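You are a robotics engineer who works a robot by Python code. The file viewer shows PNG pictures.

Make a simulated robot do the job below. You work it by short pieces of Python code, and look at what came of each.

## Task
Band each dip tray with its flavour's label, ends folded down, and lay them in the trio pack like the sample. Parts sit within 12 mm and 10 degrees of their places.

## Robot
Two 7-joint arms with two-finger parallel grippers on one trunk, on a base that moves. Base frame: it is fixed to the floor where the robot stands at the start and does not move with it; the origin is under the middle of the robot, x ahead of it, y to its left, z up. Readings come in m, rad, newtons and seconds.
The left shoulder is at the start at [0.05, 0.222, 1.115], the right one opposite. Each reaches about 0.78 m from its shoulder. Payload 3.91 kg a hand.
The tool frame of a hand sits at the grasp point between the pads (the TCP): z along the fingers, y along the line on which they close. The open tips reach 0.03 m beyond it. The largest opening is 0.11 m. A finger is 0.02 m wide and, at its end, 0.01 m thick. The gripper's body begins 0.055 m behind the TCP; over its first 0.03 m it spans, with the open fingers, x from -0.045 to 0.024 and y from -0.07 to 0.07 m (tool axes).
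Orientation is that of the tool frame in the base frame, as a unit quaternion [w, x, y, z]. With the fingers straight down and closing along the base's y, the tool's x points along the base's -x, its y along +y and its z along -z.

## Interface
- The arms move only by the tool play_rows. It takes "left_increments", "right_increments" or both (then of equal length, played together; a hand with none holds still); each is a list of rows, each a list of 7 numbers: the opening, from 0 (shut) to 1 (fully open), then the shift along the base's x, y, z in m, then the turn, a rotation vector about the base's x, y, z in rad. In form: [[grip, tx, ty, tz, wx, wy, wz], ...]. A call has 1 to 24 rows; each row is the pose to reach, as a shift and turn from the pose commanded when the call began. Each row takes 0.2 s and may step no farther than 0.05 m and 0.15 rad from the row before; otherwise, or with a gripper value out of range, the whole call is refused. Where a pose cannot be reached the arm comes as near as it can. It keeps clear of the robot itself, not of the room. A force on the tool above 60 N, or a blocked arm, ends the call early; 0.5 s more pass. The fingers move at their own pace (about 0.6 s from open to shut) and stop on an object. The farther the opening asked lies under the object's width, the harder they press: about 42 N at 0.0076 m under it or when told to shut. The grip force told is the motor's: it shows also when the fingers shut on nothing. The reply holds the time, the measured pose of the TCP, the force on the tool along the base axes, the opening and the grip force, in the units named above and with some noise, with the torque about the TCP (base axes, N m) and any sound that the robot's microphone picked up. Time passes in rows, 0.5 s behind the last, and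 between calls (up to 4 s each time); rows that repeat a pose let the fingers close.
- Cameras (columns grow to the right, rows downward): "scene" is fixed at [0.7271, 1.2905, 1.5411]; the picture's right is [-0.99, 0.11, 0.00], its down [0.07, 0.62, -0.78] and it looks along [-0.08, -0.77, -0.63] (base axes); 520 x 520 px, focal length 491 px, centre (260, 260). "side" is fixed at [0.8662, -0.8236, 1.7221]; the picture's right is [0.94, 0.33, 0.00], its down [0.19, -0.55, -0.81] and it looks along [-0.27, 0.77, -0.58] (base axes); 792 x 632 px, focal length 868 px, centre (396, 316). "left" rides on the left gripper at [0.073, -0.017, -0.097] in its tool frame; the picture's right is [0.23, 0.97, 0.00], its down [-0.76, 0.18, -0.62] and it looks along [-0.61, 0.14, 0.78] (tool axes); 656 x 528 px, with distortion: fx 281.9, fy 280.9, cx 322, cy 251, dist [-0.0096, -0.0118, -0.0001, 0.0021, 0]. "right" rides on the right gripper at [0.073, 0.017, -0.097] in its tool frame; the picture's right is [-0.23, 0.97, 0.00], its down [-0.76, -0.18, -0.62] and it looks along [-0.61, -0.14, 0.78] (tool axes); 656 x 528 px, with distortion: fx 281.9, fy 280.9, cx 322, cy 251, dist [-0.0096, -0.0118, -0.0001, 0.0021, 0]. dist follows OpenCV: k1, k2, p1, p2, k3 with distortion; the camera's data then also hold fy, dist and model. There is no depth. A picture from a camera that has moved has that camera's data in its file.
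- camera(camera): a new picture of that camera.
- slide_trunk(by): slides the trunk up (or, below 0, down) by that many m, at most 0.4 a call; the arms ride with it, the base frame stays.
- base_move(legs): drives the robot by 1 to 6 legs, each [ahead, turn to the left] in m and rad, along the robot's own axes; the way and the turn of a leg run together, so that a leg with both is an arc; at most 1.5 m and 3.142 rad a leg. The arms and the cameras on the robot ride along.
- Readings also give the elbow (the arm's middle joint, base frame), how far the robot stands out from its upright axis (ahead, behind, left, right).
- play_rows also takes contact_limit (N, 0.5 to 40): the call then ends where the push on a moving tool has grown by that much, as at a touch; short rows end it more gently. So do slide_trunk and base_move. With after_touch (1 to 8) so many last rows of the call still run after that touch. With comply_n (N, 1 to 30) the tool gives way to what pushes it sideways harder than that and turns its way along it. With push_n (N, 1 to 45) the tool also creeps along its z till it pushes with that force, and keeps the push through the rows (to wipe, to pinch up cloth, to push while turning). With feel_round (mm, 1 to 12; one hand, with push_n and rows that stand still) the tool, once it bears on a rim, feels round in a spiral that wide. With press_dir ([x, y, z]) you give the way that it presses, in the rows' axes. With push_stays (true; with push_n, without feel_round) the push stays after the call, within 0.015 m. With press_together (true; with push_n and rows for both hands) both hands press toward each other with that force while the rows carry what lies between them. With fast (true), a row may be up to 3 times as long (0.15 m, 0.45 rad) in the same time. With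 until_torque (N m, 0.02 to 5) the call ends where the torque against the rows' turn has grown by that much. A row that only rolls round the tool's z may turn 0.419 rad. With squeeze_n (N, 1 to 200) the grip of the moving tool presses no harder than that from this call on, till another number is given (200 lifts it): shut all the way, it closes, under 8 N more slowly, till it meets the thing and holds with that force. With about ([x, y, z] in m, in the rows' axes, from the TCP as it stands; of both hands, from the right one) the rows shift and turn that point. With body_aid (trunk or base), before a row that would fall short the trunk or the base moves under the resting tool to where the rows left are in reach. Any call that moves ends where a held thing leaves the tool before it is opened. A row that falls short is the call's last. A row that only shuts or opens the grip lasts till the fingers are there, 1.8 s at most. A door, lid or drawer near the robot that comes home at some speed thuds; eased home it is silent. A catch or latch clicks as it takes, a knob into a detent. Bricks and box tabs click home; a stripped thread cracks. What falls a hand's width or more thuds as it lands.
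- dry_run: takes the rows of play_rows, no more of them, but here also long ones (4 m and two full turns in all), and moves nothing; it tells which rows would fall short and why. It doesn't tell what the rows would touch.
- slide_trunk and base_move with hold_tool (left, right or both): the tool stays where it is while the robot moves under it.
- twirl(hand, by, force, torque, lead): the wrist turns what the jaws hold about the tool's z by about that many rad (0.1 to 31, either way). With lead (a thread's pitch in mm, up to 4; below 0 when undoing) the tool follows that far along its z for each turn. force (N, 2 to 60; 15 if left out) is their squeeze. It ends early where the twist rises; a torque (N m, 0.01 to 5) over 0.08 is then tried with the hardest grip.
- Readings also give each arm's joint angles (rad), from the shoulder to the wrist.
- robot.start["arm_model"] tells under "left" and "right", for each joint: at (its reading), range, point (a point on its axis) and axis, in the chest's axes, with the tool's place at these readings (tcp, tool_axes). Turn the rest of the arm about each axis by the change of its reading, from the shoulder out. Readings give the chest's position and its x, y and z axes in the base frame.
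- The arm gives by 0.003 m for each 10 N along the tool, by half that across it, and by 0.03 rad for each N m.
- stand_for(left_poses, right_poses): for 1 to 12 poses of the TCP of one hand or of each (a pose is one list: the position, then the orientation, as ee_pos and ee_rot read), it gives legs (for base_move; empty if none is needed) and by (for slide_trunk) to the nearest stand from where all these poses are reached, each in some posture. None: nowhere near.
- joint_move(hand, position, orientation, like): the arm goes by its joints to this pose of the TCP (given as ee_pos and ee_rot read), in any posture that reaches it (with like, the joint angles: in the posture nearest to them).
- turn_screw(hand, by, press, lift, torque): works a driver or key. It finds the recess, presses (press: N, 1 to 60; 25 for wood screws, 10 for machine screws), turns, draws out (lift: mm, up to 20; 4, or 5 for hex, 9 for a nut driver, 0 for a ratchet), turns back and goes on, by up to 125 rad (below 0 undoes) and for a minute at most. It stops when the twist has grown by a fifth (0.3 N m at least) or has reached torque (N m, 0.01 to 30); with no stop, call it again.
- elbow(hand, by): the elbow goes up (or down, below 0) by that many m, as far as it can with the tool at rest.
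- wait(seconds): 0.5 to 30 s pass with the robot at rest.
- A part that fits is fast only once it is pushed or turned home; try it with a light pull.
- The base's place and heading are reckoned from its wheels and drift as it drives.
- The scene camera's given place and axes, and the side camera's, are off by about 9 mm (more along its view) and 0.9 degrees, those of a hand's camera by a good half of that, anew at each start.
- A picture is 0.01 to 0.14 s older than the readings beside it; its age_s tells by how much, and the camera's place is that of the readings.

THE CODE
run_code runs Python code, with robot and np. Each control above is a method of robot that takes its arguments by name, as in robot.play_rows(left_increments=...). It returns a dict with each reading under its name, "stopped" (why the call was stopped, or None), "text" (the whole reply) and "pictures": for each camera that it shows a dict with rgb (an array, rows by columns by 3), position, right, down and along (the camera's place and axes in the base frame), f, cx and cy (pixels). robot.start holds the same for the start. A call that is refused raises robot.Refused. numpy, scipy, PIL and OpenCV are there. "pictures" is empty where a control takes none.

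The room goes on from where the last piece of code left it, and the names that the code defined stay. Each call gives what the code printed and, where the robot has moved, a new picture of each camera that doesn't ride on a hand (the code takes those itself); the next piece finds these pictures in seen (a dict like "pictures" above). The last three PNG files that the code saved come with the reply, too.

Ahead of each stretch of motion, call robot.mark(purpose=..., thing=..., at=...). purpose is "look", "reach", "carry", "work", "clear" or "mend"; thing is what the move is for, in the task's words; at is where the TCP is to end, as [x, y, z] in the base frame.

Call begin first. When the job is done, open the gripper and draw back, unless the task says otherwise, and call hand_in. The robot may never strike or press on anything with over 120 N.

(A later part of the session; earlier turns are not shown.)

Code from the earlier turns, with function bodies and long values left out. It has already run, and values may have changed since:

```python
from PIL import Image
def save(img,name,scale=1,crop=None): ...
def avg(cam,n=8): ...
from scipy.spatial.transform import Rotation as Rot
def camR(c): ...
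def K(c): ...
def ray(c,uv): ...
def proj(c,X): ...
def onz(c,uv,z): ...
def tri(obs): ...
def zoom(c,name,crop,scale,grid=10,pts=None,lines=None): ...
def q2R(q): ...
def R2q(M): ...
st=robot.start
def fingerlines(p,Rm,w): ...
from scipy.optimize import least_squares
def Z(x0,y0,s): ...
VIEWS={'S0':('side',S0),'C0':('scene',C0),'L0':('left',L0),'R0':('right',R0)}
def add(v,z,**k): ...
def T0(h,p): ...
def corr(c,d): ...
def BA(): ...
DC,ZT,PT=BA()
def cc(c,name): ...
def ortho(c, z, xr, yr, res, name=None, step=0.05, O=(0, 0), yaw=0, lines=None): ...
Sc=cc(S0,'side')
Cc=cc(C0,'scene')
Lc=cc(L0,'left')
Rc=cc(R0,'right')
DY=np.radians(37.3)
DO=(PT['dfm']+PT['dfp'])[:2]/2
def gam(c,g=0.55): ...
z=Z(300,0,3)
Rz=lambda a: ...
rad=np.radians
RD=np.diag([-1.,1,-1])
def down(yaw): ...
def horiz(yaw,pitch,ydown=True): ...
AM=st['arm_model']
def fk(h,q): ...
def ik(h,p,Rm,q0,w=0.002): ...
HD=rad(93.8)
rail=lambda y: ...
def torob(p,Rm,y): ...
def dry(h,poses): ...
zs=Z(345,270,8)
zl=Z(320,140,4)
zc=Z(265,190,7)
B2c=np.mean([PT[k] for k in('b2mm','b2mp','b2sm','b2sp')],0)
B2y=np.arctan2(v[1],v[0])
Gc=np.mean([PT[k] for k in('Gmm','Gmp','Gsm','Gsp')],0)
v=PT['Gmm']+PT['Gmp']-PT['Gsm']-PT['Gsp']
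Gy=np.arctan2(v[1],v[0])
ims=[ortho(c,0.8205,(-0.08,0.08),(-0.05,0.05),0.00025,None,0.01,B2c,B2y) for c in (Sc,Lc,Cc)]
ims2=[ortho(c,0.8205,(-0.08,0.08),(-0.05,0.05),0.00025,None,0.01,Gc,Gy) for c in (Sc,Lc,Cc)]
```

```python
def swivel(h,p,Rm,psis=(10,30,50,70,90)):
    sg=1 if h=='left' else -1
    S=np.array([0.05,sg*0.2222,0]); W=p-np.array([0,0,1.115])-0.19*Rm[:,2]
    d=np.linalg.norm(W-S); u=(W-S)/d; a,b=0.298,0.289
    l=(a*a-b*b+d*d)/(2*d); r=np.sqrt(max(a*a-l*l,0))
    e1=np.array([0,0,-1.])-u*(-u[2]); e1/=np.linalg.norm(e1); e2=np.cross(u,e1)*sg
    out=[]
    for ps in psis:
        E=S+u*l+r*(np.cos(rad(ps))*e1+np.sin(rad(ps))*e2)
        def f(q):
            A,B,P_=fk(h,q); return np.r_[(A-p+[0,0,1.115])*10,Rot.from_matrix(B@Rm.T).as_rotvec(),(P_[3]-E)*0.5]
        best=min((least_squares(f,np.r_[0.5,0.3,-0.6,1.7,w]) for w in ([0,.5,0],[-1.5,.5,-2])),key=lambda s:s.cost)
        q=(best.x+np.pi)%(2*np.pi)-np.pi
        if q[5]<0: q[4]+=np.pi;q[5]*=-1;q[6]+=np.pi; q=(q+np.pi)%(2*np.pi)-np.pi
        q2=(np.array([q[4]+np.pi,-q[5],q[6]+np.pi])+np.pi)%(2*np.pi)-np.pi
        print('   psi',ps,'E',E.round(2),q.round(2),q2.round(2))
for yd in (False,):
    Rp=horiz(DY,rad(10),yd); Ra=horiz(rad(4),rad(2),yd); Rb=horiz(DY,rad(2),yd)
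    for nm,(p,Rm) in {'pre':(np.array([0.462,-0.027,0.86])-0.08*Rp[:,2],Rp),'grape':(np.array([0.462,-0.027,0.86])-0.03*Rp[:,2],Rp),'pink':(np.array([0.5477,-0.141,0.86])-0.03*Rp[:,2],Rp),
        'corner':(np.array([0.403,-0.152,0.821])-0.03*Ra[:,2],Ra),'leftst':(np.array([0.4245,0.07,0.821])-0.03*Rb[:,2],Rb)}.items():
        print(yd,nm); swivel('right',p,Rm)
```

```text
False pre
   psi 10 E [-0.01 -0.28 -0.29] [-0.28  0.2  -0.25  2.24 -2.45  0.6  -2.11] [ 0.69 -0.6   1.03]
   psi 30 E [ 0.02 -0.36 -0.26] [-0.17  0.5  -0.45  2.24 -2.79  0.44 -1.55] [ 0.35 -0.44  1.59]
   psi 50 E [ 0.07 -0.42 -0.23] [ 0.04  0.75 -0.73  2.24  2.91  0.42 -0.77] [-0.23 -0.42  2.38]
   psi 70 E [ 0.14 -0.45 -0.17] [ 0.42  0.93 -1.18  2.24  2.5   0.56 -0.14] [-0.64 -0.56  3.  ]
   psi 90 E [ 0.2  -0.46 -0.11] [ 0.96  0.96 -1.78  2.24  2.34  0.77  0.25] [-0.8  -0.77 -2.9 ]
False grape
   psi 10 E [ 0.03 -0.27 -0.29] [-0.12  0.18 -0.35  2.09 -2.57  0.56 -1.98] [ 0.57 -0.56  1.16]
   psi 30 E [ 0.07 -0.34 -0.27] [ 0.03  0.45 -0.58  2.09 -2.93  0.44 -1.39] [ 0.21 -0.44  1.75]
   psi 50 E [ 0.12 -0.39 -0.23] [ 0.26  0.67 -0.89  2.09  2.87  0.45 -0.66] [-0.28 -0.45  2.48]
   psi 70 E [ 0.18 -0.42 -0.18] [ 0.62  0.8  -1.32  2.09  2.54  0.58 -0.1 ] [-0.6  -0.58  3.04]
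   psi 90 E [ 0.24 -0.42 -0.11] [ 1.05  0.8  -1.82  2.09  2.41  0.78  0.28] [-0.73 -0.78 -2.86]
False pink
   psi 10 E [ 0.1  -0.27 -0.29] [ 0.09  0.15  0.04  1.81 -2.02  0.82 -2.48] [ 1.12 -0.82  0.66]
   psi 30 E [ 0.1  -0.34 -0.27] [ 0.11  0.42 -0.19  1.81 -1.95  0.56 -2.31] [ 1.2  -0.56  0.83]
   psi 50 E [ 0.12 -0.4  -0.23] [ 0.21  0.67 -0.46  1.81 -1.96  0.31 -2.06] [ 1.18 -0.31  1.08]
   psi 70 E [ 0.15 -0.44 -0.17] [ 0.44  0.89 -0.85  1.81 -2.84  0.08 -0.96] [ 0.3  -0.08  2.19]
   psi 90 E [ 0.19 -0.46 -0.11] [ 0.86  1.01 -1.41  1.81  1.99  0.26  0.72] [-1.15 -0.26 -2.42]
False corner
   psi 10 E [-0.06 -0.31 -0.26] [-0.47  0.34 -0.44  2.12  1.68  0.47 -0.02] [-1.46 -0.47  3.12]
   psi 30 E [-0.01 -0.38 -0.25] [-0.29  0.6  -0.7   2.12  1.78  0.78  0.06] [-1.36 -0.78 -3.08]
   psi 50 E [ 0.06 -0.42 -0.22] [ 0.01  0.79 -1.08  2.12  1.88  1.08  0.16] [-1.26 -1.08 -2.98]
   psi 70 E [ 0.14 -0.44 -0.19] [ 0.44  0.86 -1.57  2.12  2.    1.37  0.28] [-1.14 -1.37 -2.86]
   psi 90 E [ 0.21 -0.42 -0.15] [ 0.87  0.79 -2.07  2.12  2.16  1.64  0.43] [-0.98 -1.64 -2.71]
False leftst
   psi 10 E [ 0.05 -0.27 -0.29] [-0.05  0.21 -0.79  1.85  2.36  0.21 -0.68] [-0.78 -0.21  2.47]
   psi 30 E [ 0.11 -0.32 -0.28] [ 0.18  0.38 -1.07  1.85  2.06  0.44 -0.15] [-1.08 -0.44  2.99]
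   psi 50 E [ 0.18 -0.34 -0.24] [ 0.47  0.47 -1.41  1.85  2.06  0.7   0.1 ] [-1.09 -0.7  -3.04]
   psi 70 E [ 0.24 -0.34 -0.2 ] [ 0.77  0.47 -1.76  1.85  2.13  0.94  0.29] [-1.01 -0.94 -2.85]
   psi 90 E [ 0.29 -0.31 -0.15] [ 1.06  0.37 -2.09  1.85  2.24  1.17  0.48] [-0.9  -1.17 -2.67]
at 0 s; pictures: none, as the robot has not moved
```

```python
from scipy.spatial.transform import Slerp, RotationSpline
from scipy.interpolate import PchipInterpolator, CubicSpline
dvec=np.array([np.cos(DY),np.sin(DY),0]); lvec=np.array([-np.sin(DY),np.cos(DY),0])
LANE={'grape':0.0705,'lemon':-0.0238,'strawberry':-0.071}
def labtip(n): return np.r_[DO,0.8597]+dvec*(-0.026)+lvec*LANE[n]
print(labtip('grape'),(PT['gtm']+PT['gtp'])/2)
Rp=horiz(DY,rad(5)); tips=labtip('grape')+0.014*dvec
pre=tips-0.08*Rp[:,2]
SY=rad(115); SC=np.array([0.438,0.096,0.80])
sx=np.array([np.cos(SY),np.sin(SY),0]); sy=np.array([-np.sin(SY),np.cos(SY),0])
Rs=horiz(SY-np.pi/2,rad(1)); stips=SC-0.012*sx+0.034*sy+[0,0,0.021]
swivel('right',pre,Rp); swivel('right',stips-0.03*Rs[:,2],Rs); swivel('right',stips-0.07*Rs[:,2],Rs)
q0=np.array(st['right_joint angles']); q1,e=ik('right',pre-[0,0,1.115],Rp,np.array([0.6,0.93,-1.4,2.24,-0.7,-0.6,0.])); print(q1,e)
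poses=[]
for s in np.linspace(0,1,17)[1:]:
    a,b,P_=fk('right',q0+(q1-q0)*s); a=a+[0,0,1.115]; poses.append((a,b))
    print(round(s,2),a.round(3),b[:,2].round(2),'cam',(a+b@[0.085,0.017,-0.11]).round(2))
print([round(np.linalg.norm(Rot.from_matrix(b[1]@a[1].T).as_rotvec()),3) for a,b in zip(poses[:-1],poses[1:])])
ext=[(tips-0.03*Rp[:,2],Rp),(tips-0.06*Rp[:,2]+[0,0,.04],Rp),(stips-0.03*Rs[:,2]+[0,0,.06],Rs),(stips-0.03*Rs[:,2],Rs),(stips-0.07*Rs[:,2],Rs),(pre,Rp),(labtip('strawberry')-0.016*dvec,Rp)]
p0=np.array(st['right_ee_pos']); R0_=q2R(st['right_ee_rot'])
rows=[[0.2,*map(float,p-p0),*map(float,Rot.from_matrix(Rm@R0_.T).as_rotvec())] for p,Rm in poses+ext]
r=robot.dry_run(right_increments=rows); print(r)
```

```text
[ 0.4507 -0.0374  0.8597] [ 0.4506 -0.0363  0.86  ]
   psi 10 E [-0.02 -0.28 -0.28] [-0.32  0.2  -0.23  2.18 -2.22  0.48  0.8 ] [ 0.92 -0.48 -2.35]
   psi 30 E [ 0.01 -0.35 -0.26] [-0.21  0.49 -0.44  2.18 -2.71  0.27  1.48] [ 0.43 -0.27 -1.66]
   psi 50 E [ 0.06 -0.41 -0.23] [-0.01  0.74 -0.73  2.18  2.57  0.29  2.67] [-0.57 -0.29 -0.47]
   psi 70 E [ 0.13 -0.45 -0.18] [ 0.36  0.92 -1.18  2.18  2.19  0.52 -3.03] [-0.95 -0.52  0.11]
   psi 90 E [ 0.19 -0.45 -0.12] [ 0.88  0.95 -1.77  2.18  2.11  0.78 -2.75] [-1.03 -0.78  0.39]
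   psi 10 E [ 0.06 -0.27 -0.29] [ 0.    0.21 -1.01  1.83  1.84  0.6   2.97] [-1.3  -0.6  -0.18]
   psi 30 E [ 0.13 -0.3  -0.28] [ 0.26  0.32 -1.3   1.83  1.95  0.87  3.1 ] [-1.19 -0.87 -0.04]
   psi 50 E [ 0.2  -0.31 -0.24] [ 0.55  0.35 -1.61  1.83  2.08  1.12 -3.04] [-1.06 -1.12  0.1 ]
   psi 70 E [ 0.26 -0.29 -0.2 ] [ 0.83  0.3  -1.92  1.83  2.23  1.35 -2.88] [-0.91 -1.35  0.27]
   psi 90 E [ 0.3  -0.26 -0.15] [ 1.08  0.17 -2.2   1.83  2.42  1.56 -2.68] [-0.72 -1.56  0.46]
   psi 10 E [ 0.05 -0.3  -0.29] [-0.04  0.31 -1.08  1.94  1.79  0.68  3.01] [-1.35 -0.68 -0.13]
   psi 30 E [ 0.12 -0.32 -0.27] [ 0.24  0.41 -1.39  1.94  1.91  0.96  3.12] [-1.24 -0.96 -0.02]
   psi 50 E [ 0.19 -0.32 -0.24] [ 0.55  0.41 -1.72  1.94  2.04  1.23 -3.03] [-1.1  -1.23  0.11]
   psi 70 E [ 0.26 -0.3  -0.2 ] [ 0.84  0.33 -2.03  1.94  2.2   1.48 -2.88] [-0.94 -1.48  0.26]
   psi 90 E [ 0.3  -0.26 -0.15] [ 1.08  0.17 -2.29  1.94  2.4   1.7  -2.69] [-0.75 -1.7   0.46]
[ 0.4985  0.9488 -1.3325  2.1808 -0.9896 -0.5906  0.2004] 3.947197586455975e-06
0.06 [ 0.291 -0.159  1.097] [-0.07  0.15 -0.99] cam [ 0.22 -0.15  1.22]
0.12 [ 0.295 -0.131  1.079] [-0.12  0.3  -0.95] cam [ 0.23 -0.13  1.2 ]
0.19 [ 0.299 -0.105  1.065] [-0.17  0.44 -0.88] cam [ 0.25 -0.11  1.2 ]
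0.25 [ 0.304 -0.08   1.053] [-0.2   0.57 -0.8 ] cam [ 0.27 -0.1   1.19]
0.31 [ 0.31  -0.059  1.043] [-0.2   0.68 -0.7 ] cam [ 0.29 -0.08  1.18]
0.38 [ 0.317 -0.04   1.035] [-0.19  0.78 -0.59] cam [ 0.32 -0.08  1.17]
0.44 [ 0.326 -0.025  1.027] [-0.15  0.87 -0.48] cam [ 0.34 -0.08  1.16]
0.5 [ 0.337 -0.014  1.018] [-0.09  0.93 -0.37] cam [ 0.36 -0.08  1.14]
0.56 [ 0.349 -0.007  1.008] [-0.    0.96 -0.27] cam [ 0.38 -0.09  1.11]
0.62 [ 0.362 -0.004  0.996] [ 0.1   0.98 -0.18] cam [ 0.4  -0.1   1.09]
0.69 [ 0.374 -0.006  0.981] [ 0.22  0.97 -0.11] cam [ 0.41 -0.12  1.05]
0.75 [ 0.385 -0.012  0.964] [ 0.34  0.94 -0.06] cam [ 0.42 -0.14  1.02]
0.81 [ 0.394 -0.023  0.943] [ 0.46  0.88 -0.04] cam [ 0.42 -0.16  0.98]
0.88 [ 0.4   -0.038  0.92 ] [ 0.59  0.81 -0.03] cam [ 0.41 -0.18  0.94]
0.94 [ 0.402 -0.056  0.894] [ 0.7   0.72 -0.05] cam [ 0.39 -0.19  0.9 ]
1.0 [ 0.398 -0.077  0.867] [ 0.79  0.6  -0.09] cam [ 0.36 -0.21  0.86]
[np.float64(0.218), np.float64(0.226), np.float64(0.233), np.float64(0.239), np.float64(0.244), np.float64(0.248), np.float64(0.251), np.float64(0.253), np.float64(0.254), np.float64(0.254), np.float64(0.253), np.float64(0.251), np.float64(0.248), np.float64(0.244), np.float64(0.239)]
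{'stopped': None, 'text': 'right hand would fall short: row 14, 15, 16, 17, 18, 19, 20, 21, 22, 23 (row 14: joint 3, 5 at its end (1 is at the shoulder); short by 0.007 m and 1.082 rad; another posture of the arm reaches the last pose; with body_aid the robot looks for a place from which the rows are in reach)', 'right hand would fall short': 'row 14, 15, 16, 17, 18, 19, 20, 21, 22, 23 (row 14: joint 3, 5 at its end (1 is at the shoulder); short by 0.007 m and 1.082 rad; another posture of the arm reaches the last pose; with body_aid the robot looks for a place from which the rows are in reach)', 'pictures': {}}
at 0 s; pictures: scene, side
```

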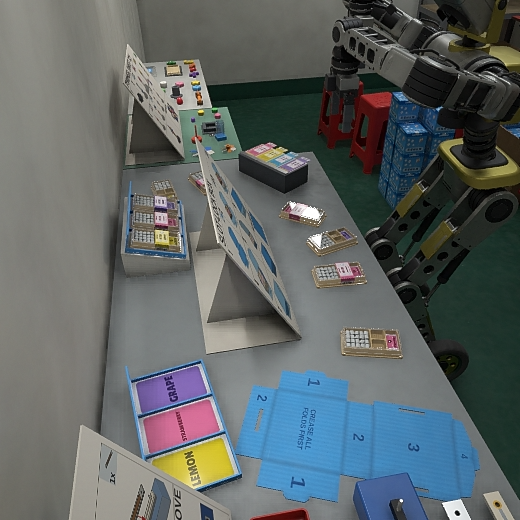

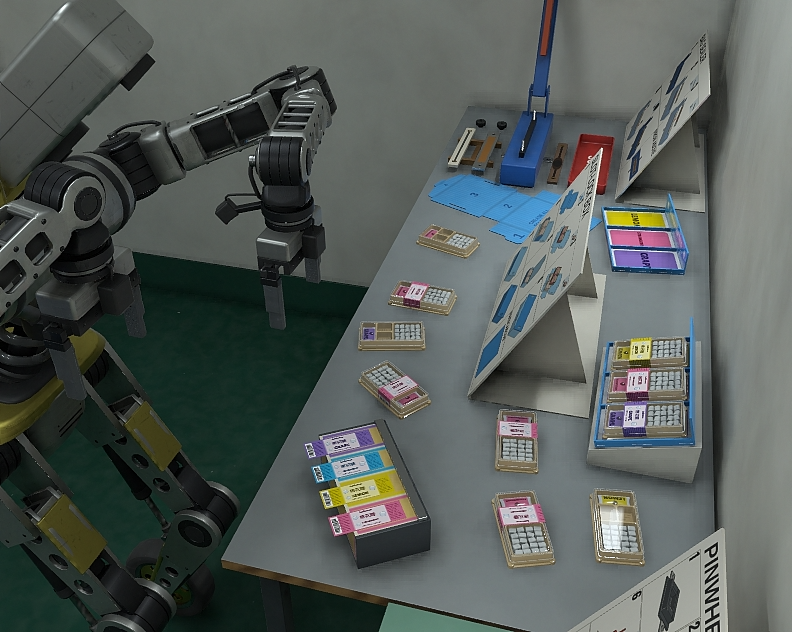

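```python
CMD={h:{'p':np.array(st[h+'_ee_pos']),'R':q2R(st[h+'_ee_rot']),'g':0.11} for h in('left','right')}
CMD['right']['p']=np.array([0.2860,-0.1873,1.1192]); CMD['left']['p']=np.array([0.3940,0.0863,1.0499])
LAST=[st]
def path(h,wps,n=None,v=0.035,w=0.12):
    # wps: list of (p,R,g); smooth, eased path from the commanded pose
    P_=[CMD[h]['p']]; R_=[CMD[h]['R']]; G_=[CMD[h]['g']]
    for p,Rm,g in wps:
        P_.append(P_[-1] if p is None else np.array(p,float)); R_.append(R_[-1] if Rm is None else Rm); G_.append(G_[-1] if g is None else g)
    d=[max(np.linalg.norm(P_[i+1]-P_[i])/v,np.linalg.norm(Rot.from_matrix(R_[i+1]@R_[i].T).as_rotvec())/w,0.5) for i in range(len(wps))]
    t=np.r_[0,np.cumsum(d)]; fp=PchipInterpolator(t,np.array(P_)); fr=Slerp(t,Rot.from_matrix(np.array(R_)))
    n=n or max(2,int(np.ceil(t[-1]*1.15)))
    vel=np.ones(n)
    if n>=6: vel[[0,-1]]=0.4; vel[[1,-2]]=0.8
    elif n>=3: vel[[0,-1]]=0.65
    s=np.minimum(np.cumsum(vel)/vel.sum()*t[-1],t[-1])
    return [(fp(x),fr(x).as_matrix(),float(np.interp(x,t,G_))) for x in s]
def torows(h,ps):
    return [[float(np.clip(g/0.11,0,1)),*map(float,p-CMD[h]['p']),*map(float,Rot.from_matrix(Rm@CMD[h]['R'].T).as_rotvec())] for p,Rm,g in ps]
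def show(r,hs=('left','right')):
    LAST[0]=r
    print('t',r.get('clock'),'stopped',r['stopped'],'base',r.get('robot x, y, heading'),'chest',r.get('chest position'),{k:v for k,v in r.items() if k not in st})
    for h in hs:
        print(' ',h,r[h+'_ee_pos'],'err mm',((np.array(r[h+'_ee_pos'])-CMD[h]['p'])*1000).round(1),'rot',Rot.from_matrix(q2R(r[h+'_ee_rot'])@CMD[h]['R'].T).as_rotvec().round(3),'F',r[h+'_force'],'w',r[h+'_grip_width'],'gf',r[h+'_grasp_force'],'\n     q',r[h+'_joint angles'],'elbow',r[h+'_elbow'])
def sync(r,hs=('left','right')):
    for h in hs: CMD[h]['p']=np.array(r[h+'_ee_pos']); CMD[h]['R']=q2R(r[h+'_ee_rot'])
def play(left=None,right=None,test=False,**kw):
    D={h:list(p) for h,p in (('left',left),('right',right)) if p}
    n=max(len(p) for p in D.values())
    for h in D: D[h]+= [D[h][-1]]*(n-len(D[h]))
    if test:
        k=int(np.ceil(n/24)); r=robot.dry_run(**{h+'_increments':torows(h,p[::-1][::k][::-1]) for h,p in D.items()}); print('dry:',n,r['text']); return 'every row' in r['text']
    for i in range(0,n,24):
        r=robot.play_rows(**{h+'_increments':torows(h,p[i:i+24]) for h,p in D.items()},**kw)
        for h,p in D.items(): CMD[h]['p'],CMD[h]['R'],CMD[h]['g']=p[i:i+24][-1]
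        if r['stopped']: break
    show(r,D.keys())
    if r['stopped']: sync(r,D.keys())
    return r
def mark(purpose,thing,at): robot.mark(purpose=purpose,thing=thing,at=[float(x) for x in at])
def ax(yaw): return np.array([np.cos(yaw),np.sin(yaw),0]),np.array([-np.sin(yaw),np.cos(yaw),0])
def bandpt(c,yaw,z): return np.r_[(np.r_[c[:2],0]-0.012*ax(yaw)[0])[:2],z]
gp=bandpt(Gc,Gy,0.885)
pl=path('left',[(gp+[-0.008,-0.04,0.06],down(Gy*0.85),0.085),(gp,down(Gy),0.08)])
pr=path('right',[(poses[1][0],poses[1][1],0.06),(poses[3][0],poses[3][1],0.018)],n=len(pl))
if play(pl,pr,test=True):
    mark('reach','grape dip tray',gp); play(pl,pr)
    mark('reach','grape label',pre)
    r=robot.joint_move(hand='right',position=list(map(float,pre)),orientation=R2q(Rp),like=list(map(float,q1)))
    CMD['right']['p']=pre; CMD['right']['R']=Rp; show(r)
    L1=avg('left'); R1=avg('right'); S1=avg('side')
    zoom(L1,'a.png',(0,0,656,400),2,20); zoom(R1,'b.png',(0,0,656,400),2,20)
```

```text
dry: 10 every row is in reach
t 2.5 stopped None base [-0.0013, 0.0006, 0.003] chest [-0.0001, -0.0001, 1.1155] {"left joints allow a turn about the tool's z of": [0.873, -5.061], "right joints allow a turn about the tool's z of": [5.061, -1.745]}
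  left [0.4381, 0.3126, 0.8827] err mm [-1.  -1.2 -2.3] rot [ 0.001 -0.004  0.004] F [-0.3, -0.1, -0.3] w 0.0811 gf 0.0 
     q [1.628, 1.087, -1.782, 1.77, -1.58, 1.407, -2.114] elbow [0.2066, 0.4763, 1.1208]
  right [0.3043, -0.0795, 1.0525] err mm [ 0.2  0.9 -0.5] rot [0.    0.002 0.001] F [-0.5, -0.3, -0.2] w 0.0178 gf 0.1 
     q [1.765, 0.946, -1.456, 2.176, -0.92, 1.215, -1.311] elbow [0.2364, -0.4493, 1.154]
t 5.6 stopped None base [-0.0013, 0.0006, 0.003] chest [-0.0001, -0.0001, 1.1154] {}
  left [0.4404, 0.3144, 0.8853] err mm [1.3 0.6 0.3] rot [ 0.001 -0.006  0.004] F [0.4, -0.3, -0.4] w 0.0811 gf 0.0 
     q [1.63, 1.087, -1.78, 1.77, -1.58, 1.408, -2.112] elbow [0.2066, 0.4763, 1.1208]
  right [0.3986, -0.0775, 0.8653] err mm [ 0.1 -0.3 -1.4] rot [ 0.    -0.001  0.003] F [-0.1, -0.8, 0.3] w 0.0178 gf 0.1 
     q [0.452, 0.944, -1.278, 2.178, -0.99, -0.559, 0.182] elbow [0.138, -0.4522, 0.9471]
at 6 s; pictures: scene, side, a.png, b.png
```

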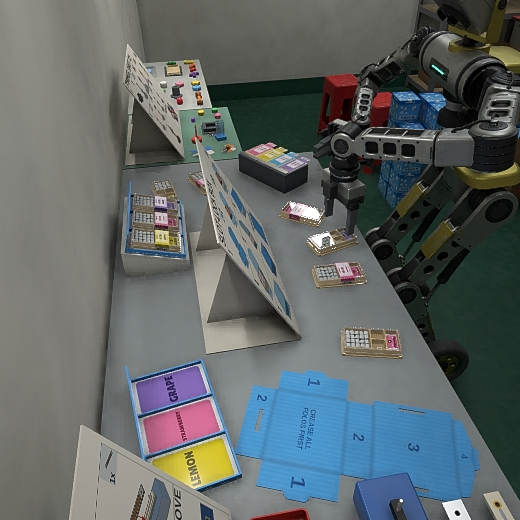

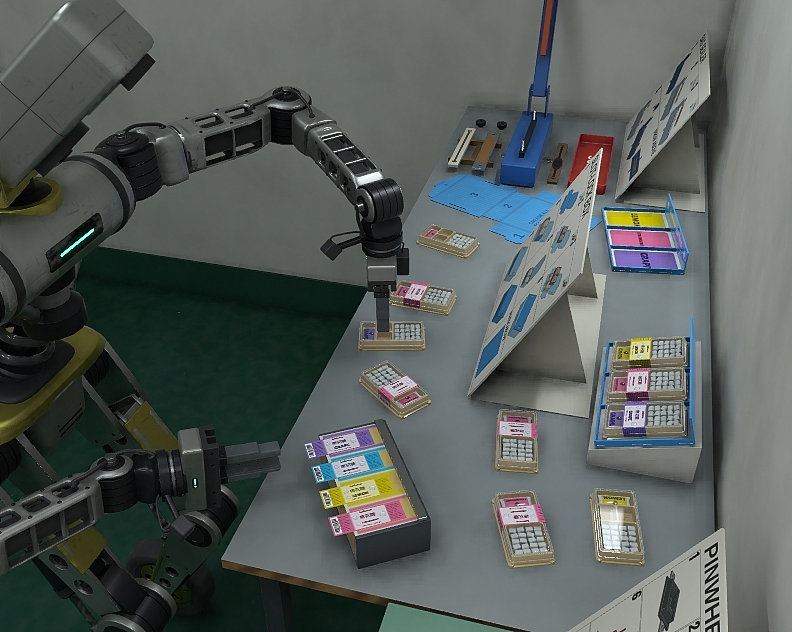

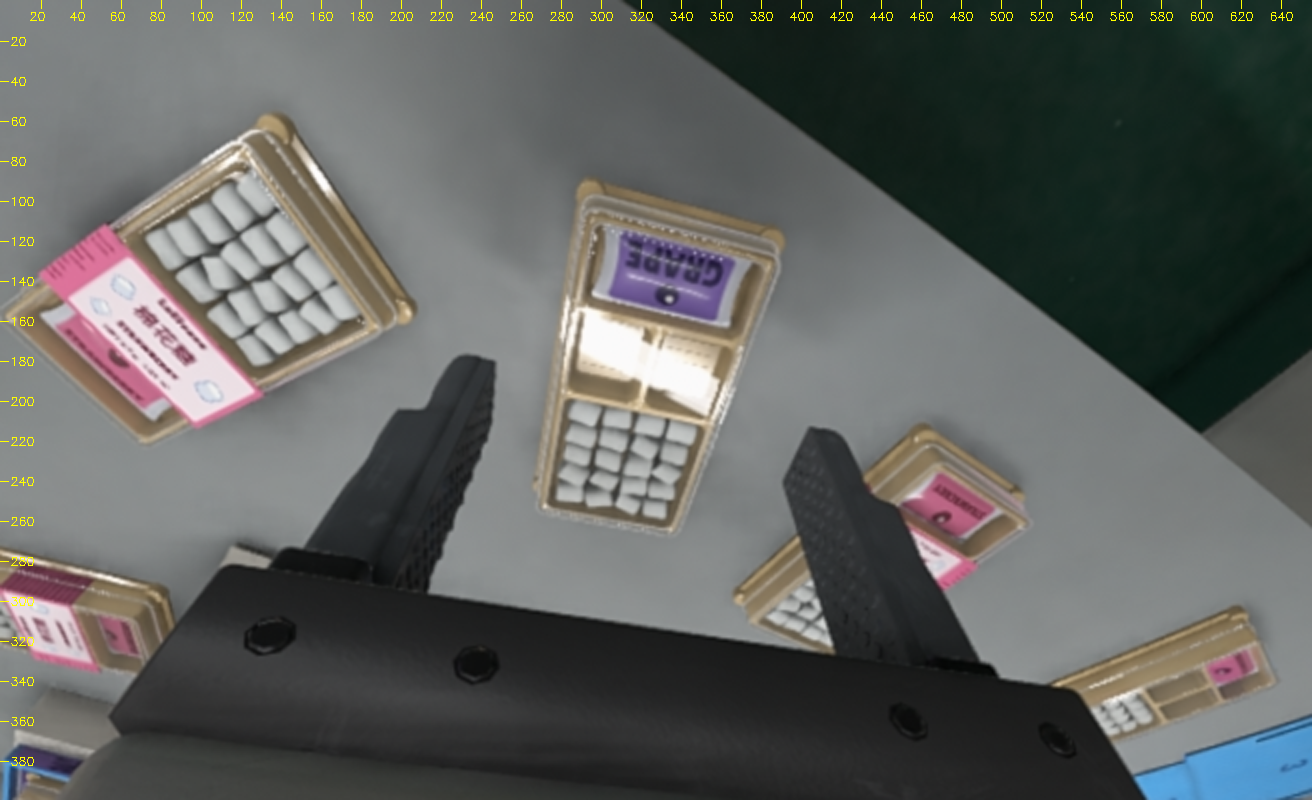

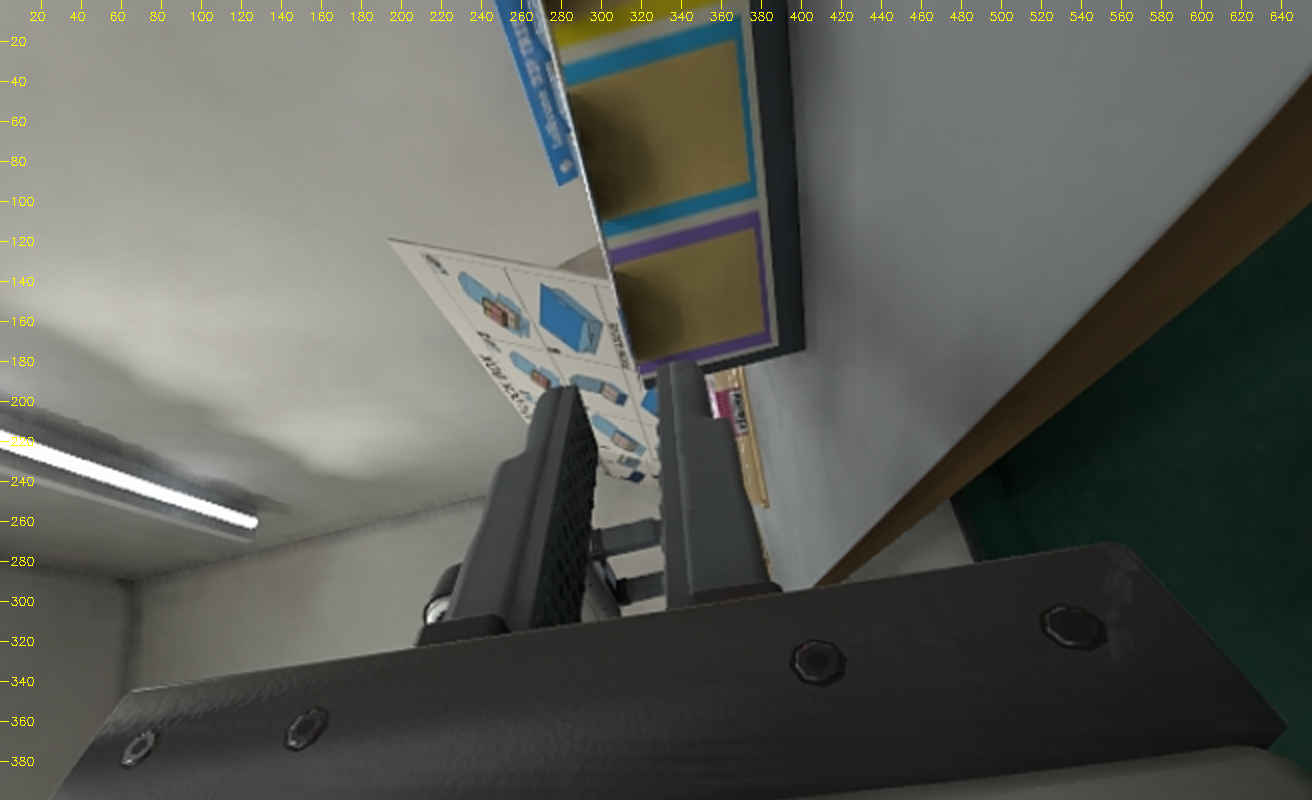

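```python
VIEWS['L1']=('left',L1); VIEWS['R1']=('right',R1)
add('L1',Z(0,0,2),b1a=(275,130),b1d=(402,310),Gsm=(591,192),Gsp=(772,241),b2sm=(924,432),b2mm=(741,598),Ssm=(1238,613))
add('R1',Z(0,0,2),ctm=(388,239),dfp=(805,349),mhp=(558,187))
DC,ZT,PT=BA(); print(DC,ZT)
for n in ('gtm','gtp','ytm','ytp','ptm','ptp','dfm','dfp','kfm','kfp','khm'): print(n,PT[n])
Gc=np.mean([PT[k] for k in('Gmm','Gmp','Gsm','Gsp')],0); v=PT['Gmm']+PT['Gmp']-PT['Gsm']-PT['Gsp']; Gy=np.arctan2(v[1],v[0]); print(Gc,np.degrees(Gy))
print('right cam',cc(R1,'right')['position'])
ims=[ortho(cc(L1,'left'),z_,(-0.08,0.08),(-0.06,0.06),0.0002,None,0.01,Gc,Gy) for z_ in (ZT+0.003,ZT+0.02)]
Image.fromarray(np.hstack(ims)).save('a.png')
S1c=cc(S1,'side'); r=LAST[0]
def box(p,Rm,x,y,z):
    o=[]
    for zz in z: o.append([(x[0],y[0],zz),(x[1],y[0],zz),(x[1],y[1],zz),(x[0],y[1],zz),(x[0],y[0],zz)])
    for xx in x:
        for yy in y: o.append([(xx,yy,z[0]),(xx,yy,z[1])])
    return [np.array(l)@Rm.T+np.array(p) for l in o]
fl=fingerlines(r['right_ee_pos'],q2R(r['right_ee_rot']),.018)[:-1]+box(r['right_ee_pos'],q2R(r['right_ee_rot']),(-.024,.024),(-.056,.056),(-.07,-.1))
zoom(gam(S1),'b.png',(130,400,340,540),6,lines=[proj(S1c,l) for l in fl])
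zoom(gam(S1),'c.png',(130,400,340,540),6)
```

```text
S0 rms 0.24 []
   known [-0.9 -0.4]
   known [-1.2 -0.4]
   known [0.4 0.4]
   known [-0.1  0.4]
C0 rms 0.21 []
L0 rms 0.35 [('b1a', array([1.3, 0.5])), ('Gsm', array([1.1, 0.2]))]
   known [-3.3  0.6]
   known [-2.7 -0.6]
   known [-0.8  0.2]
   known [0.1 0.4]
R0 rms 0.5 [('cfm', array([0.6, 1.7]))]
   known [-2.  -0.4]
   known [-1.9  1.1]
   known [ 1.9 -0.3]
   known [4.  0.5]
L1 rms 0.2 []
R1 rms 0.11 []
{'side': array([-0.0019,  0.0002,  0.0029,  0.0027, -0.0006,  0.0076]), 'scene': array([-0.0126,  0.0019, -0.0019,  0.0085, -0.0013,  0.0176]), 'left': array([-0.0013, -0.0027, -0.0038, -0.0214,  0.0002,  0.0021]), 'right': array([ 0.0037,  0.0029,  0.0069, -0.0021,  0.0062,  0.003 ])} 0.8001585192962001
gtm [ 0.4615 -0.0493  0.8601]
gtp [ 0.4416 -0.0227  0.8603]
ytm [ 0.5191 -0.1252  0.8594]
ytp [ 0.499  -0.0988  0.8601]
ptm [ 0.5477 -0.1633  0.8597]
ptp [ 0.5273 -0.1366  0.8607]
dfm [ 0.5753 -0.1571  0.8001]
dfp [0.4549 0.0023 0.8023]
kfm [0.7884 0.6643 0.8131]
kfp [0.733  0.9009 0.8139]
khm [0.921  0.6961 0.8517]
[0.4533 0.3204 0.8029] 19.69168373147502
right cam [ 0.3635 -0.1863  0.8569]
at 6 s; pictures: a.png, b.png, c.png
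```

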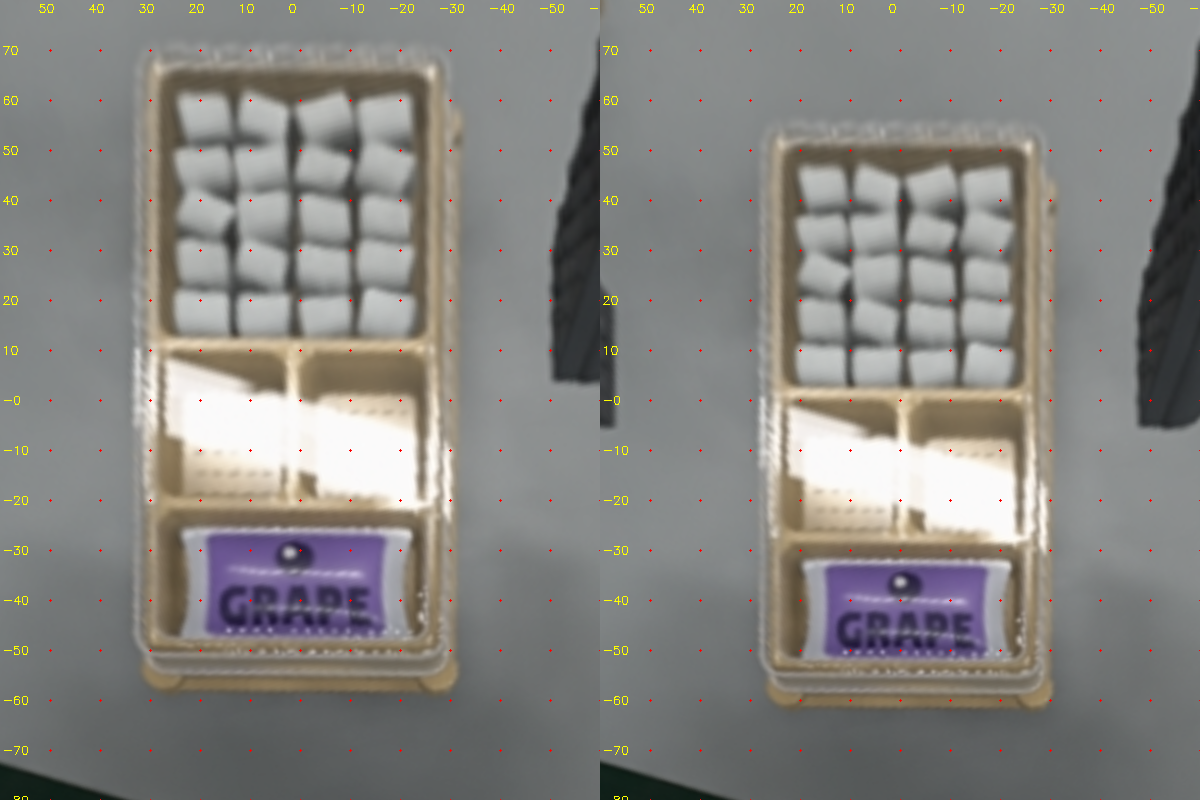

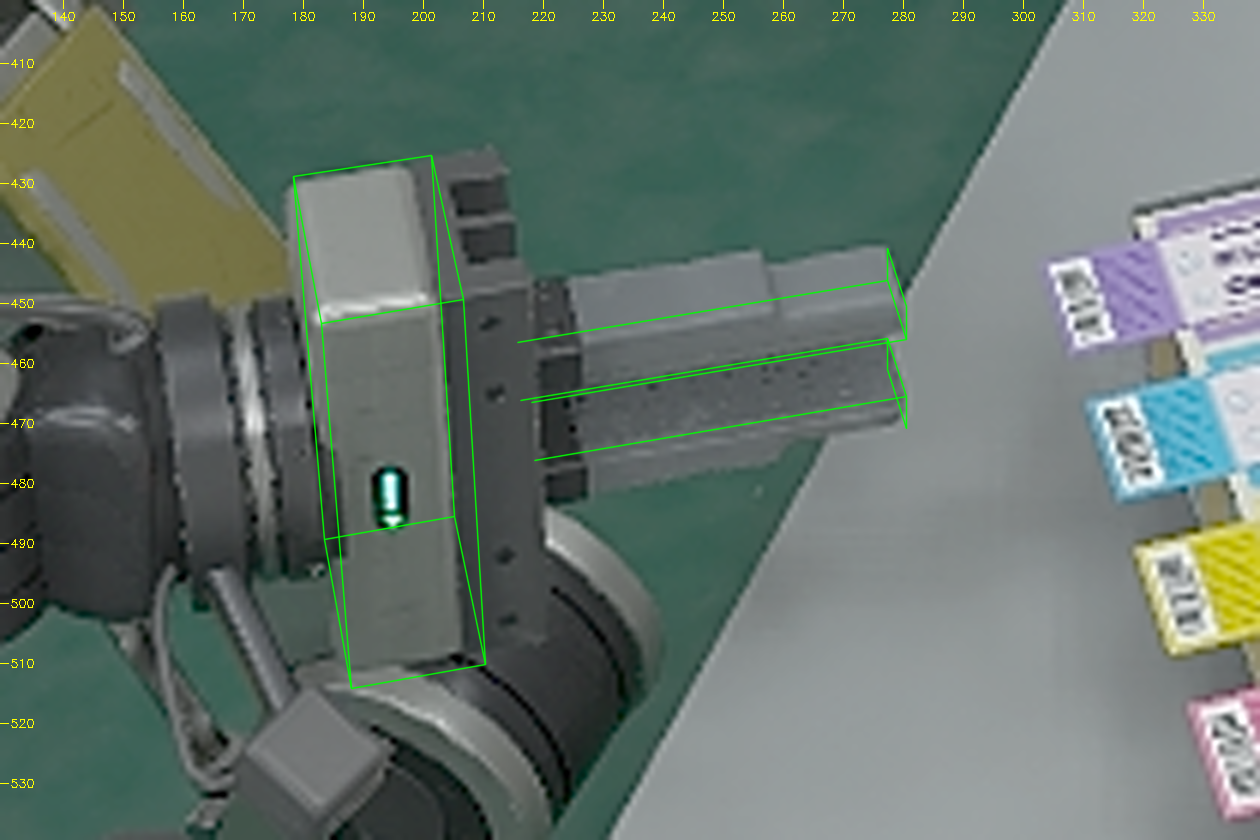

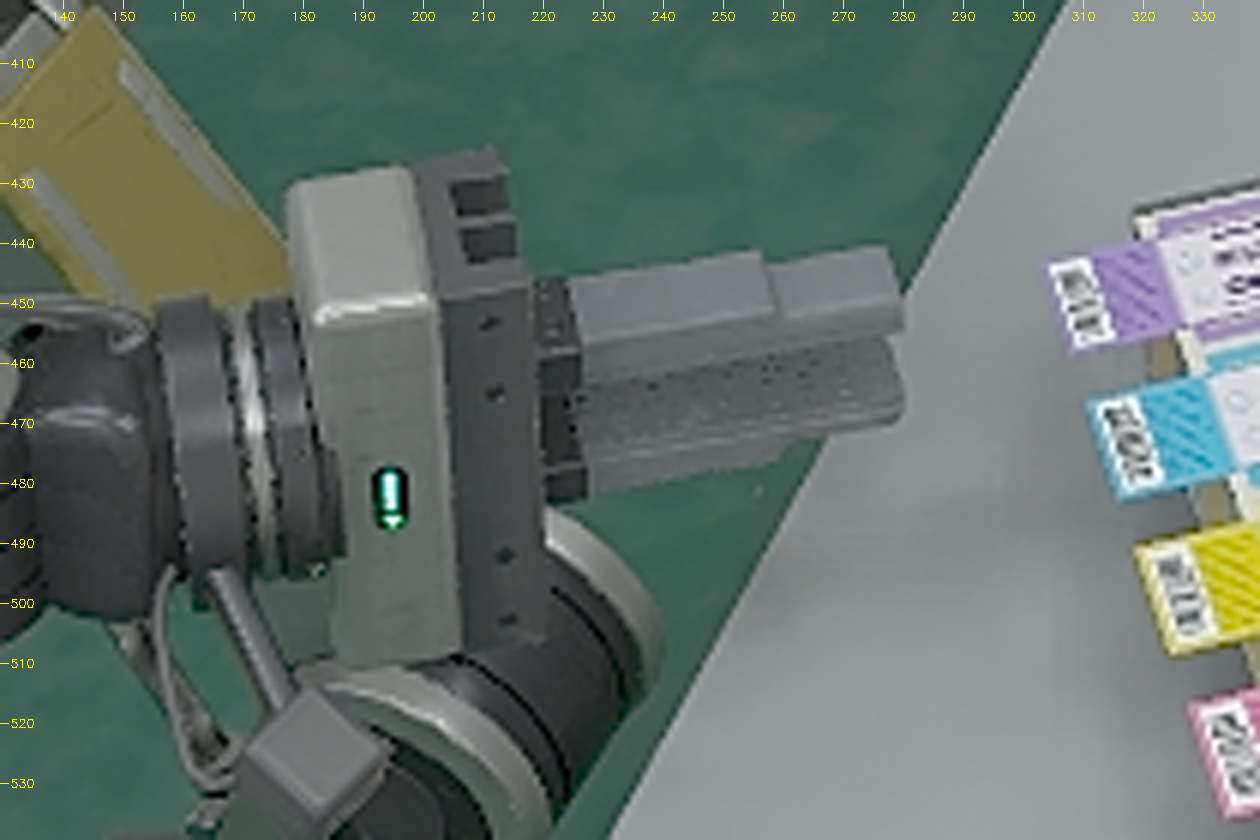

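```python
SY=rad(115); SC=np.array([0.440,0.098,0.80]); sx,sy=ax(SY)
gp=bandpt(Gc,Gy,0.839)
mark('reach','grape dip tray',gp)
pl=path('left',[(gp,down(Gy),0.078)],n=4); pl+=[(gp,down(Gy),0.0)]
r=play(pl,squeeze_n=12)
La=avg('left',3); zoom(La,'a.png',(0,0,656,400),2,20)
```

```text
t 8.4 stopped None base [-0.0013, 0.0006, 0.003] chest [-0.001, 0.0005, 1.1145] {"left joints allow a turn about the tool's z of": [0.873, -5.061]}
  left [0.4411, 0.3153, 0.8389] err mm [-0.9 -1.  -0.1] rot [ 0.001 -0.006  0.004] F [0.3, 0.0, -0.7] w 0.0563 gf 9.6 
     q [1.573, 1.058, -1.855, 1.726, -1.618, 1.288, -2.119] elbow [0.2123, 0.4722, 1.1085]
at 8 s; pictures: scene, side, a.png
```

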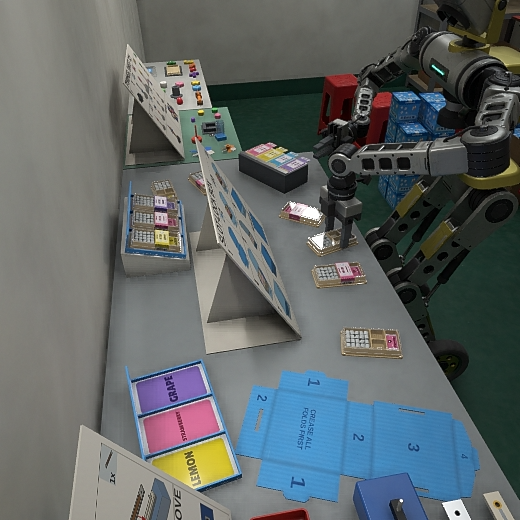

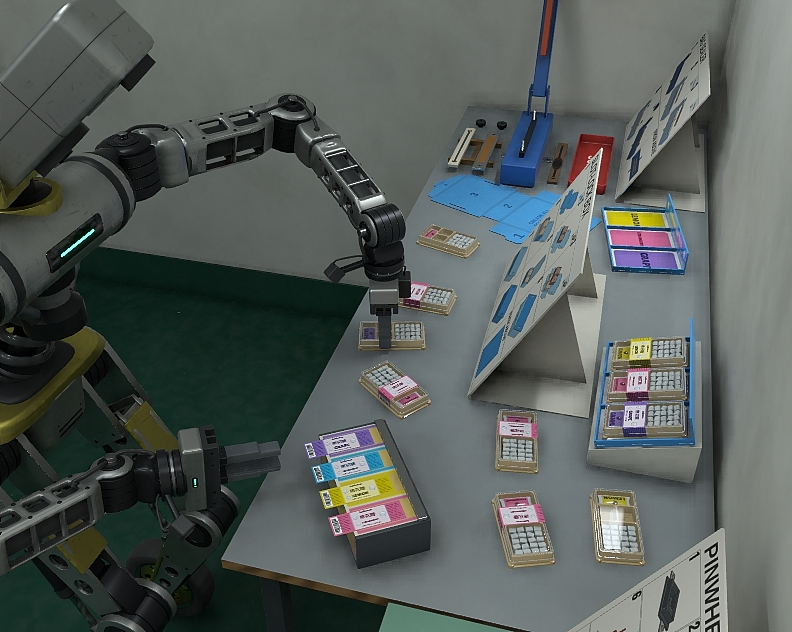

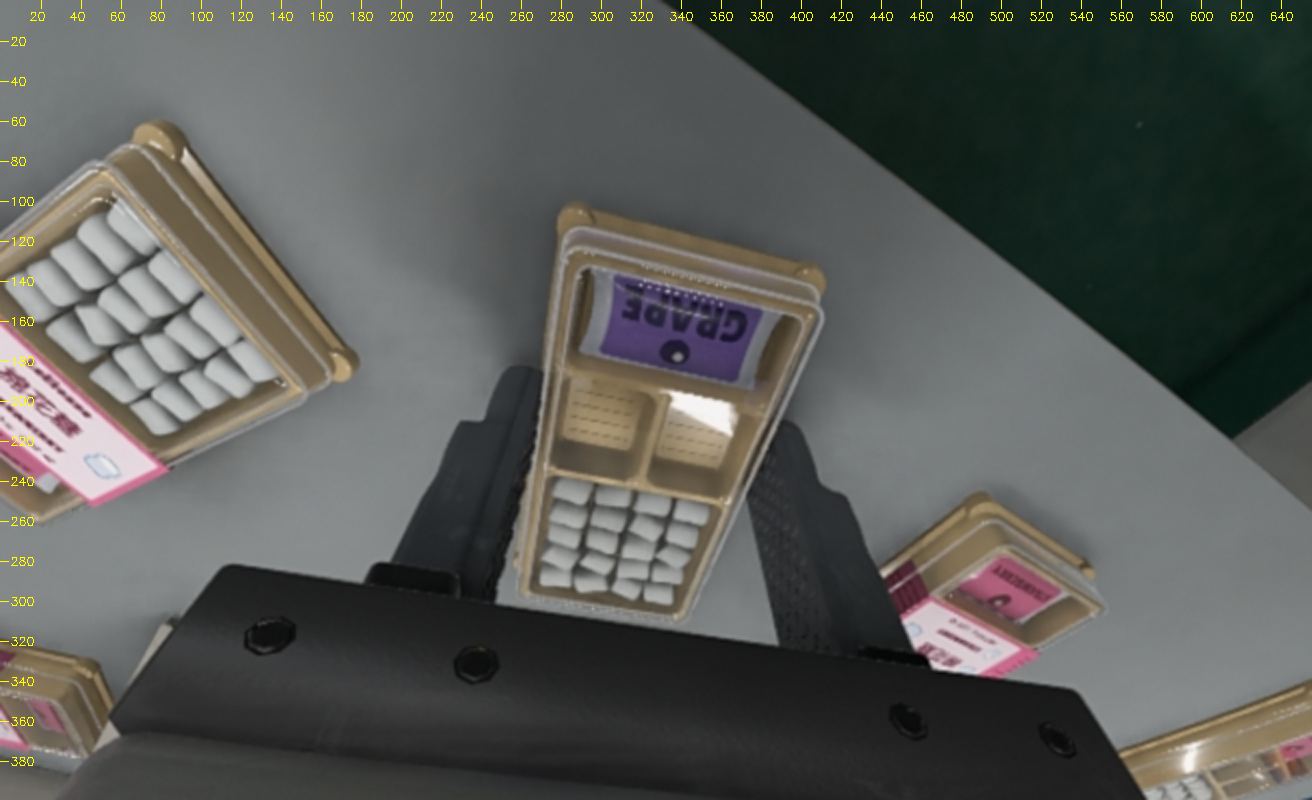

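```python
UP=np.array([0,0,1.])
sp=bandpt(SC,SY,0.8388)
pl=path('left',[(gp+0.04*UP,down(Gy),0),((gp+sp)/2+0.06*UP,down(rad(70)),0),(sp+0.036*UP,down(SY),0),(sp+0.004*UP,down(SY),0)])
pl+=[(sp,down(SY),0)]
if play(pl,test=True):
    mark('carry','grape dip tray',sp); play(pl)
    La=avg('left',3); zoom(La,'a.png',(0,0,656,400),2,20)
```

```text
dry: 20 every row is in reach
t 12.7 stopped None base [-0.0013, 0.0006, 0.003] chest [-0.0, -0.0013, 1.1154] {"left joints allow a turn about the tool's z of": [2.967, -2.967]}
  left [0.4463, 0.0866, 0.8376] err mm [ 1.2 -0.5 -1.2] rot [ 0.002 -0.001  0.   ] F [0.0, 0.4, 1.4] w 0.0563 gf 9.7 
     q [1.541, 0.464, -1.815, 1.649, -1.62, 1.316, 0.061] elbow [0.3273, 0.3402, 1.1011]
at 13 s; pictures: scene, side, a.png
```

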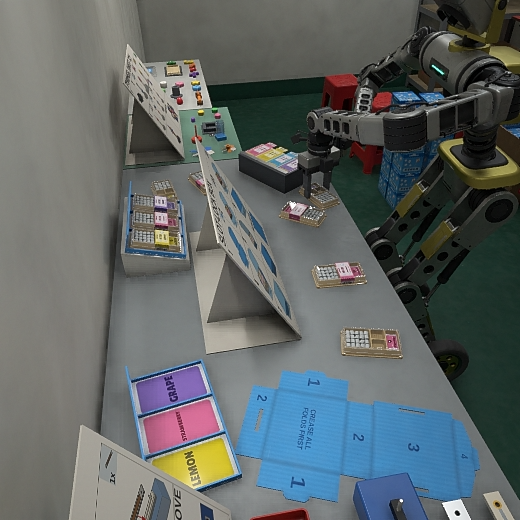

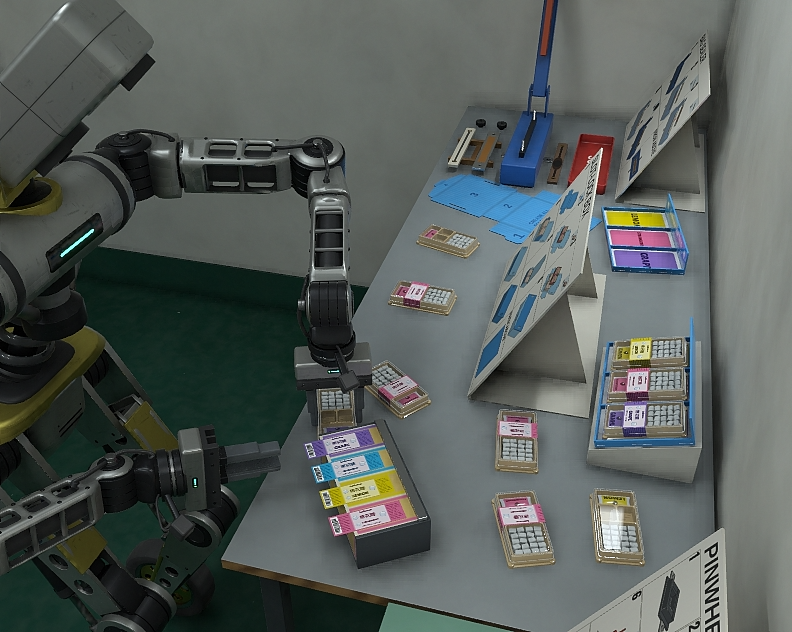

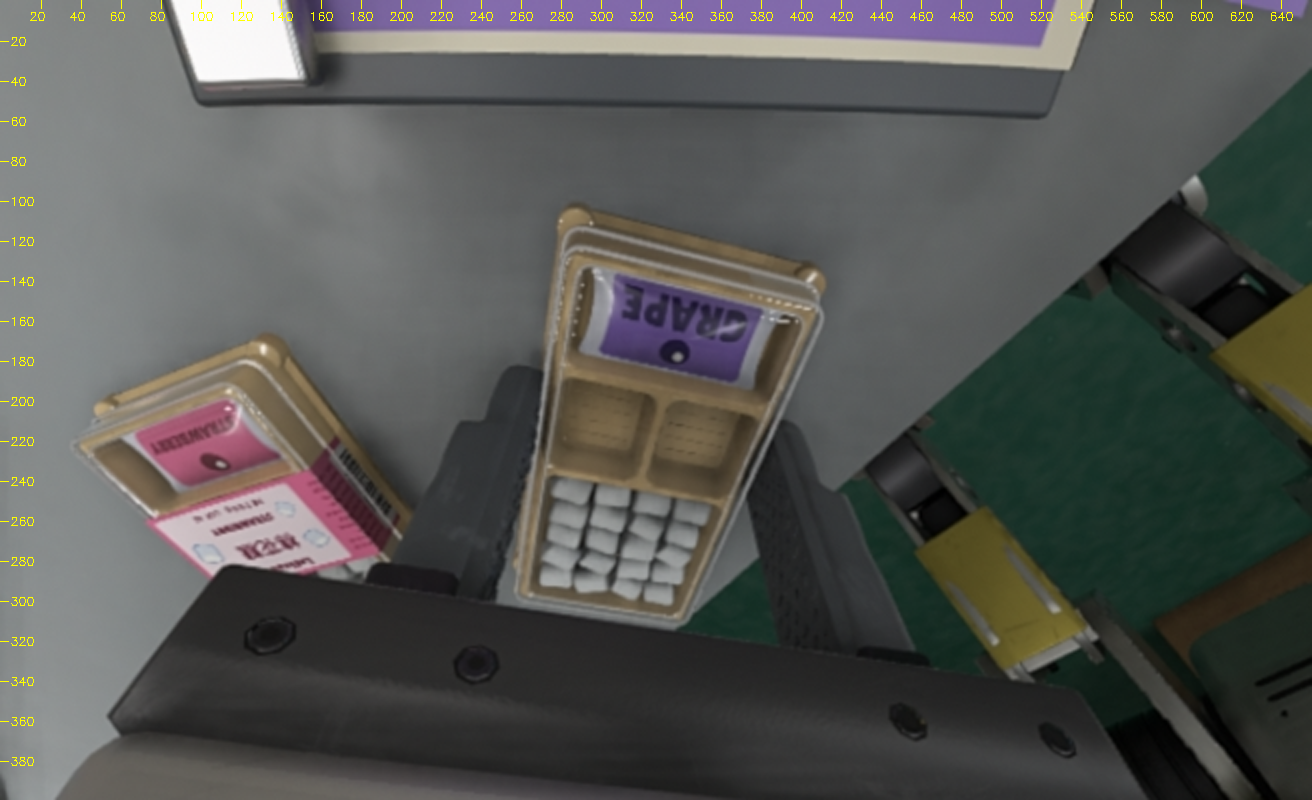

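```python
LT={'grape':(PT['gtm']+PT['gtp'])/2,'lemon':(PT['ytm']+PT['ytp'])/2,'strawberry':(PT['ptm']+PT['ptp'])/2}
Rp=horiz(DY,rad(3)); tips=LT['grape']+0.013*dvec; tips[2]=0.8602
gr=tips-0.03*Rp[:,2]
hov=sp+0.085*UP
pl=[(sp,down(SY),0.072)]; CMD['left']['g']=0.072
pl+=path('left',[(sp+0.03*UP,None,0.072),(hov,None,0.05)],n=5)
pr=path('right',[(gr,Rp,0.016)],n=6)
if play(pl,pr,test=True):
    mark('reach','grape label',gr); play(pl,pr)
    L2=avg('left'); R2=avg('right'); S2=avg('side')
    zoom(L2,'a.png',(0,0,656,400),2,20); zoom(R2,'b.png',(220,80,420,300),5,10); zoom(gam(S2,0.7),'c.png',(250,380,400,500),8)
```

```text
dry: 6 every row is in reach
t 14.7 stopped None base [-0.0013, 0.0006, 0.003] chest [0.0001, -0.0013, 1.1153] {"left joints allow a turn about the tool's z of": [2.967, -2.967], "right joints allow a turn about the tool's z of": [5.411, -3.84]}
  left [0.4448, 0.0878, 0.9238] err mm [-0.3  0.7  0. ] rot [ 0.002  0.003 -0.002] F [0.5, 0.2, -0.5] w 0.051 gf 0.1 
     q [1.679, 0.494, -1.716, 1.695, -1.485, 1.468, 0.054] elbow [0.3166, 0.3481, 1.1404]
  right [0.4386, -0.0475, 0.8623] err mm [ 0.6 -1.2  0.5] rot [0.005 0.    0.003] F [0.4, -0.2, 0.3] w 0.0149 gf 0.0 
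     q [0.51, 0.782, -1.258, 2.021, -0.967, -0.522, 0.164] elbow [0.1653, -0.4181, 0.9248]
at 15 s; pictures: scene, side, a.png, b.png, c.png
```

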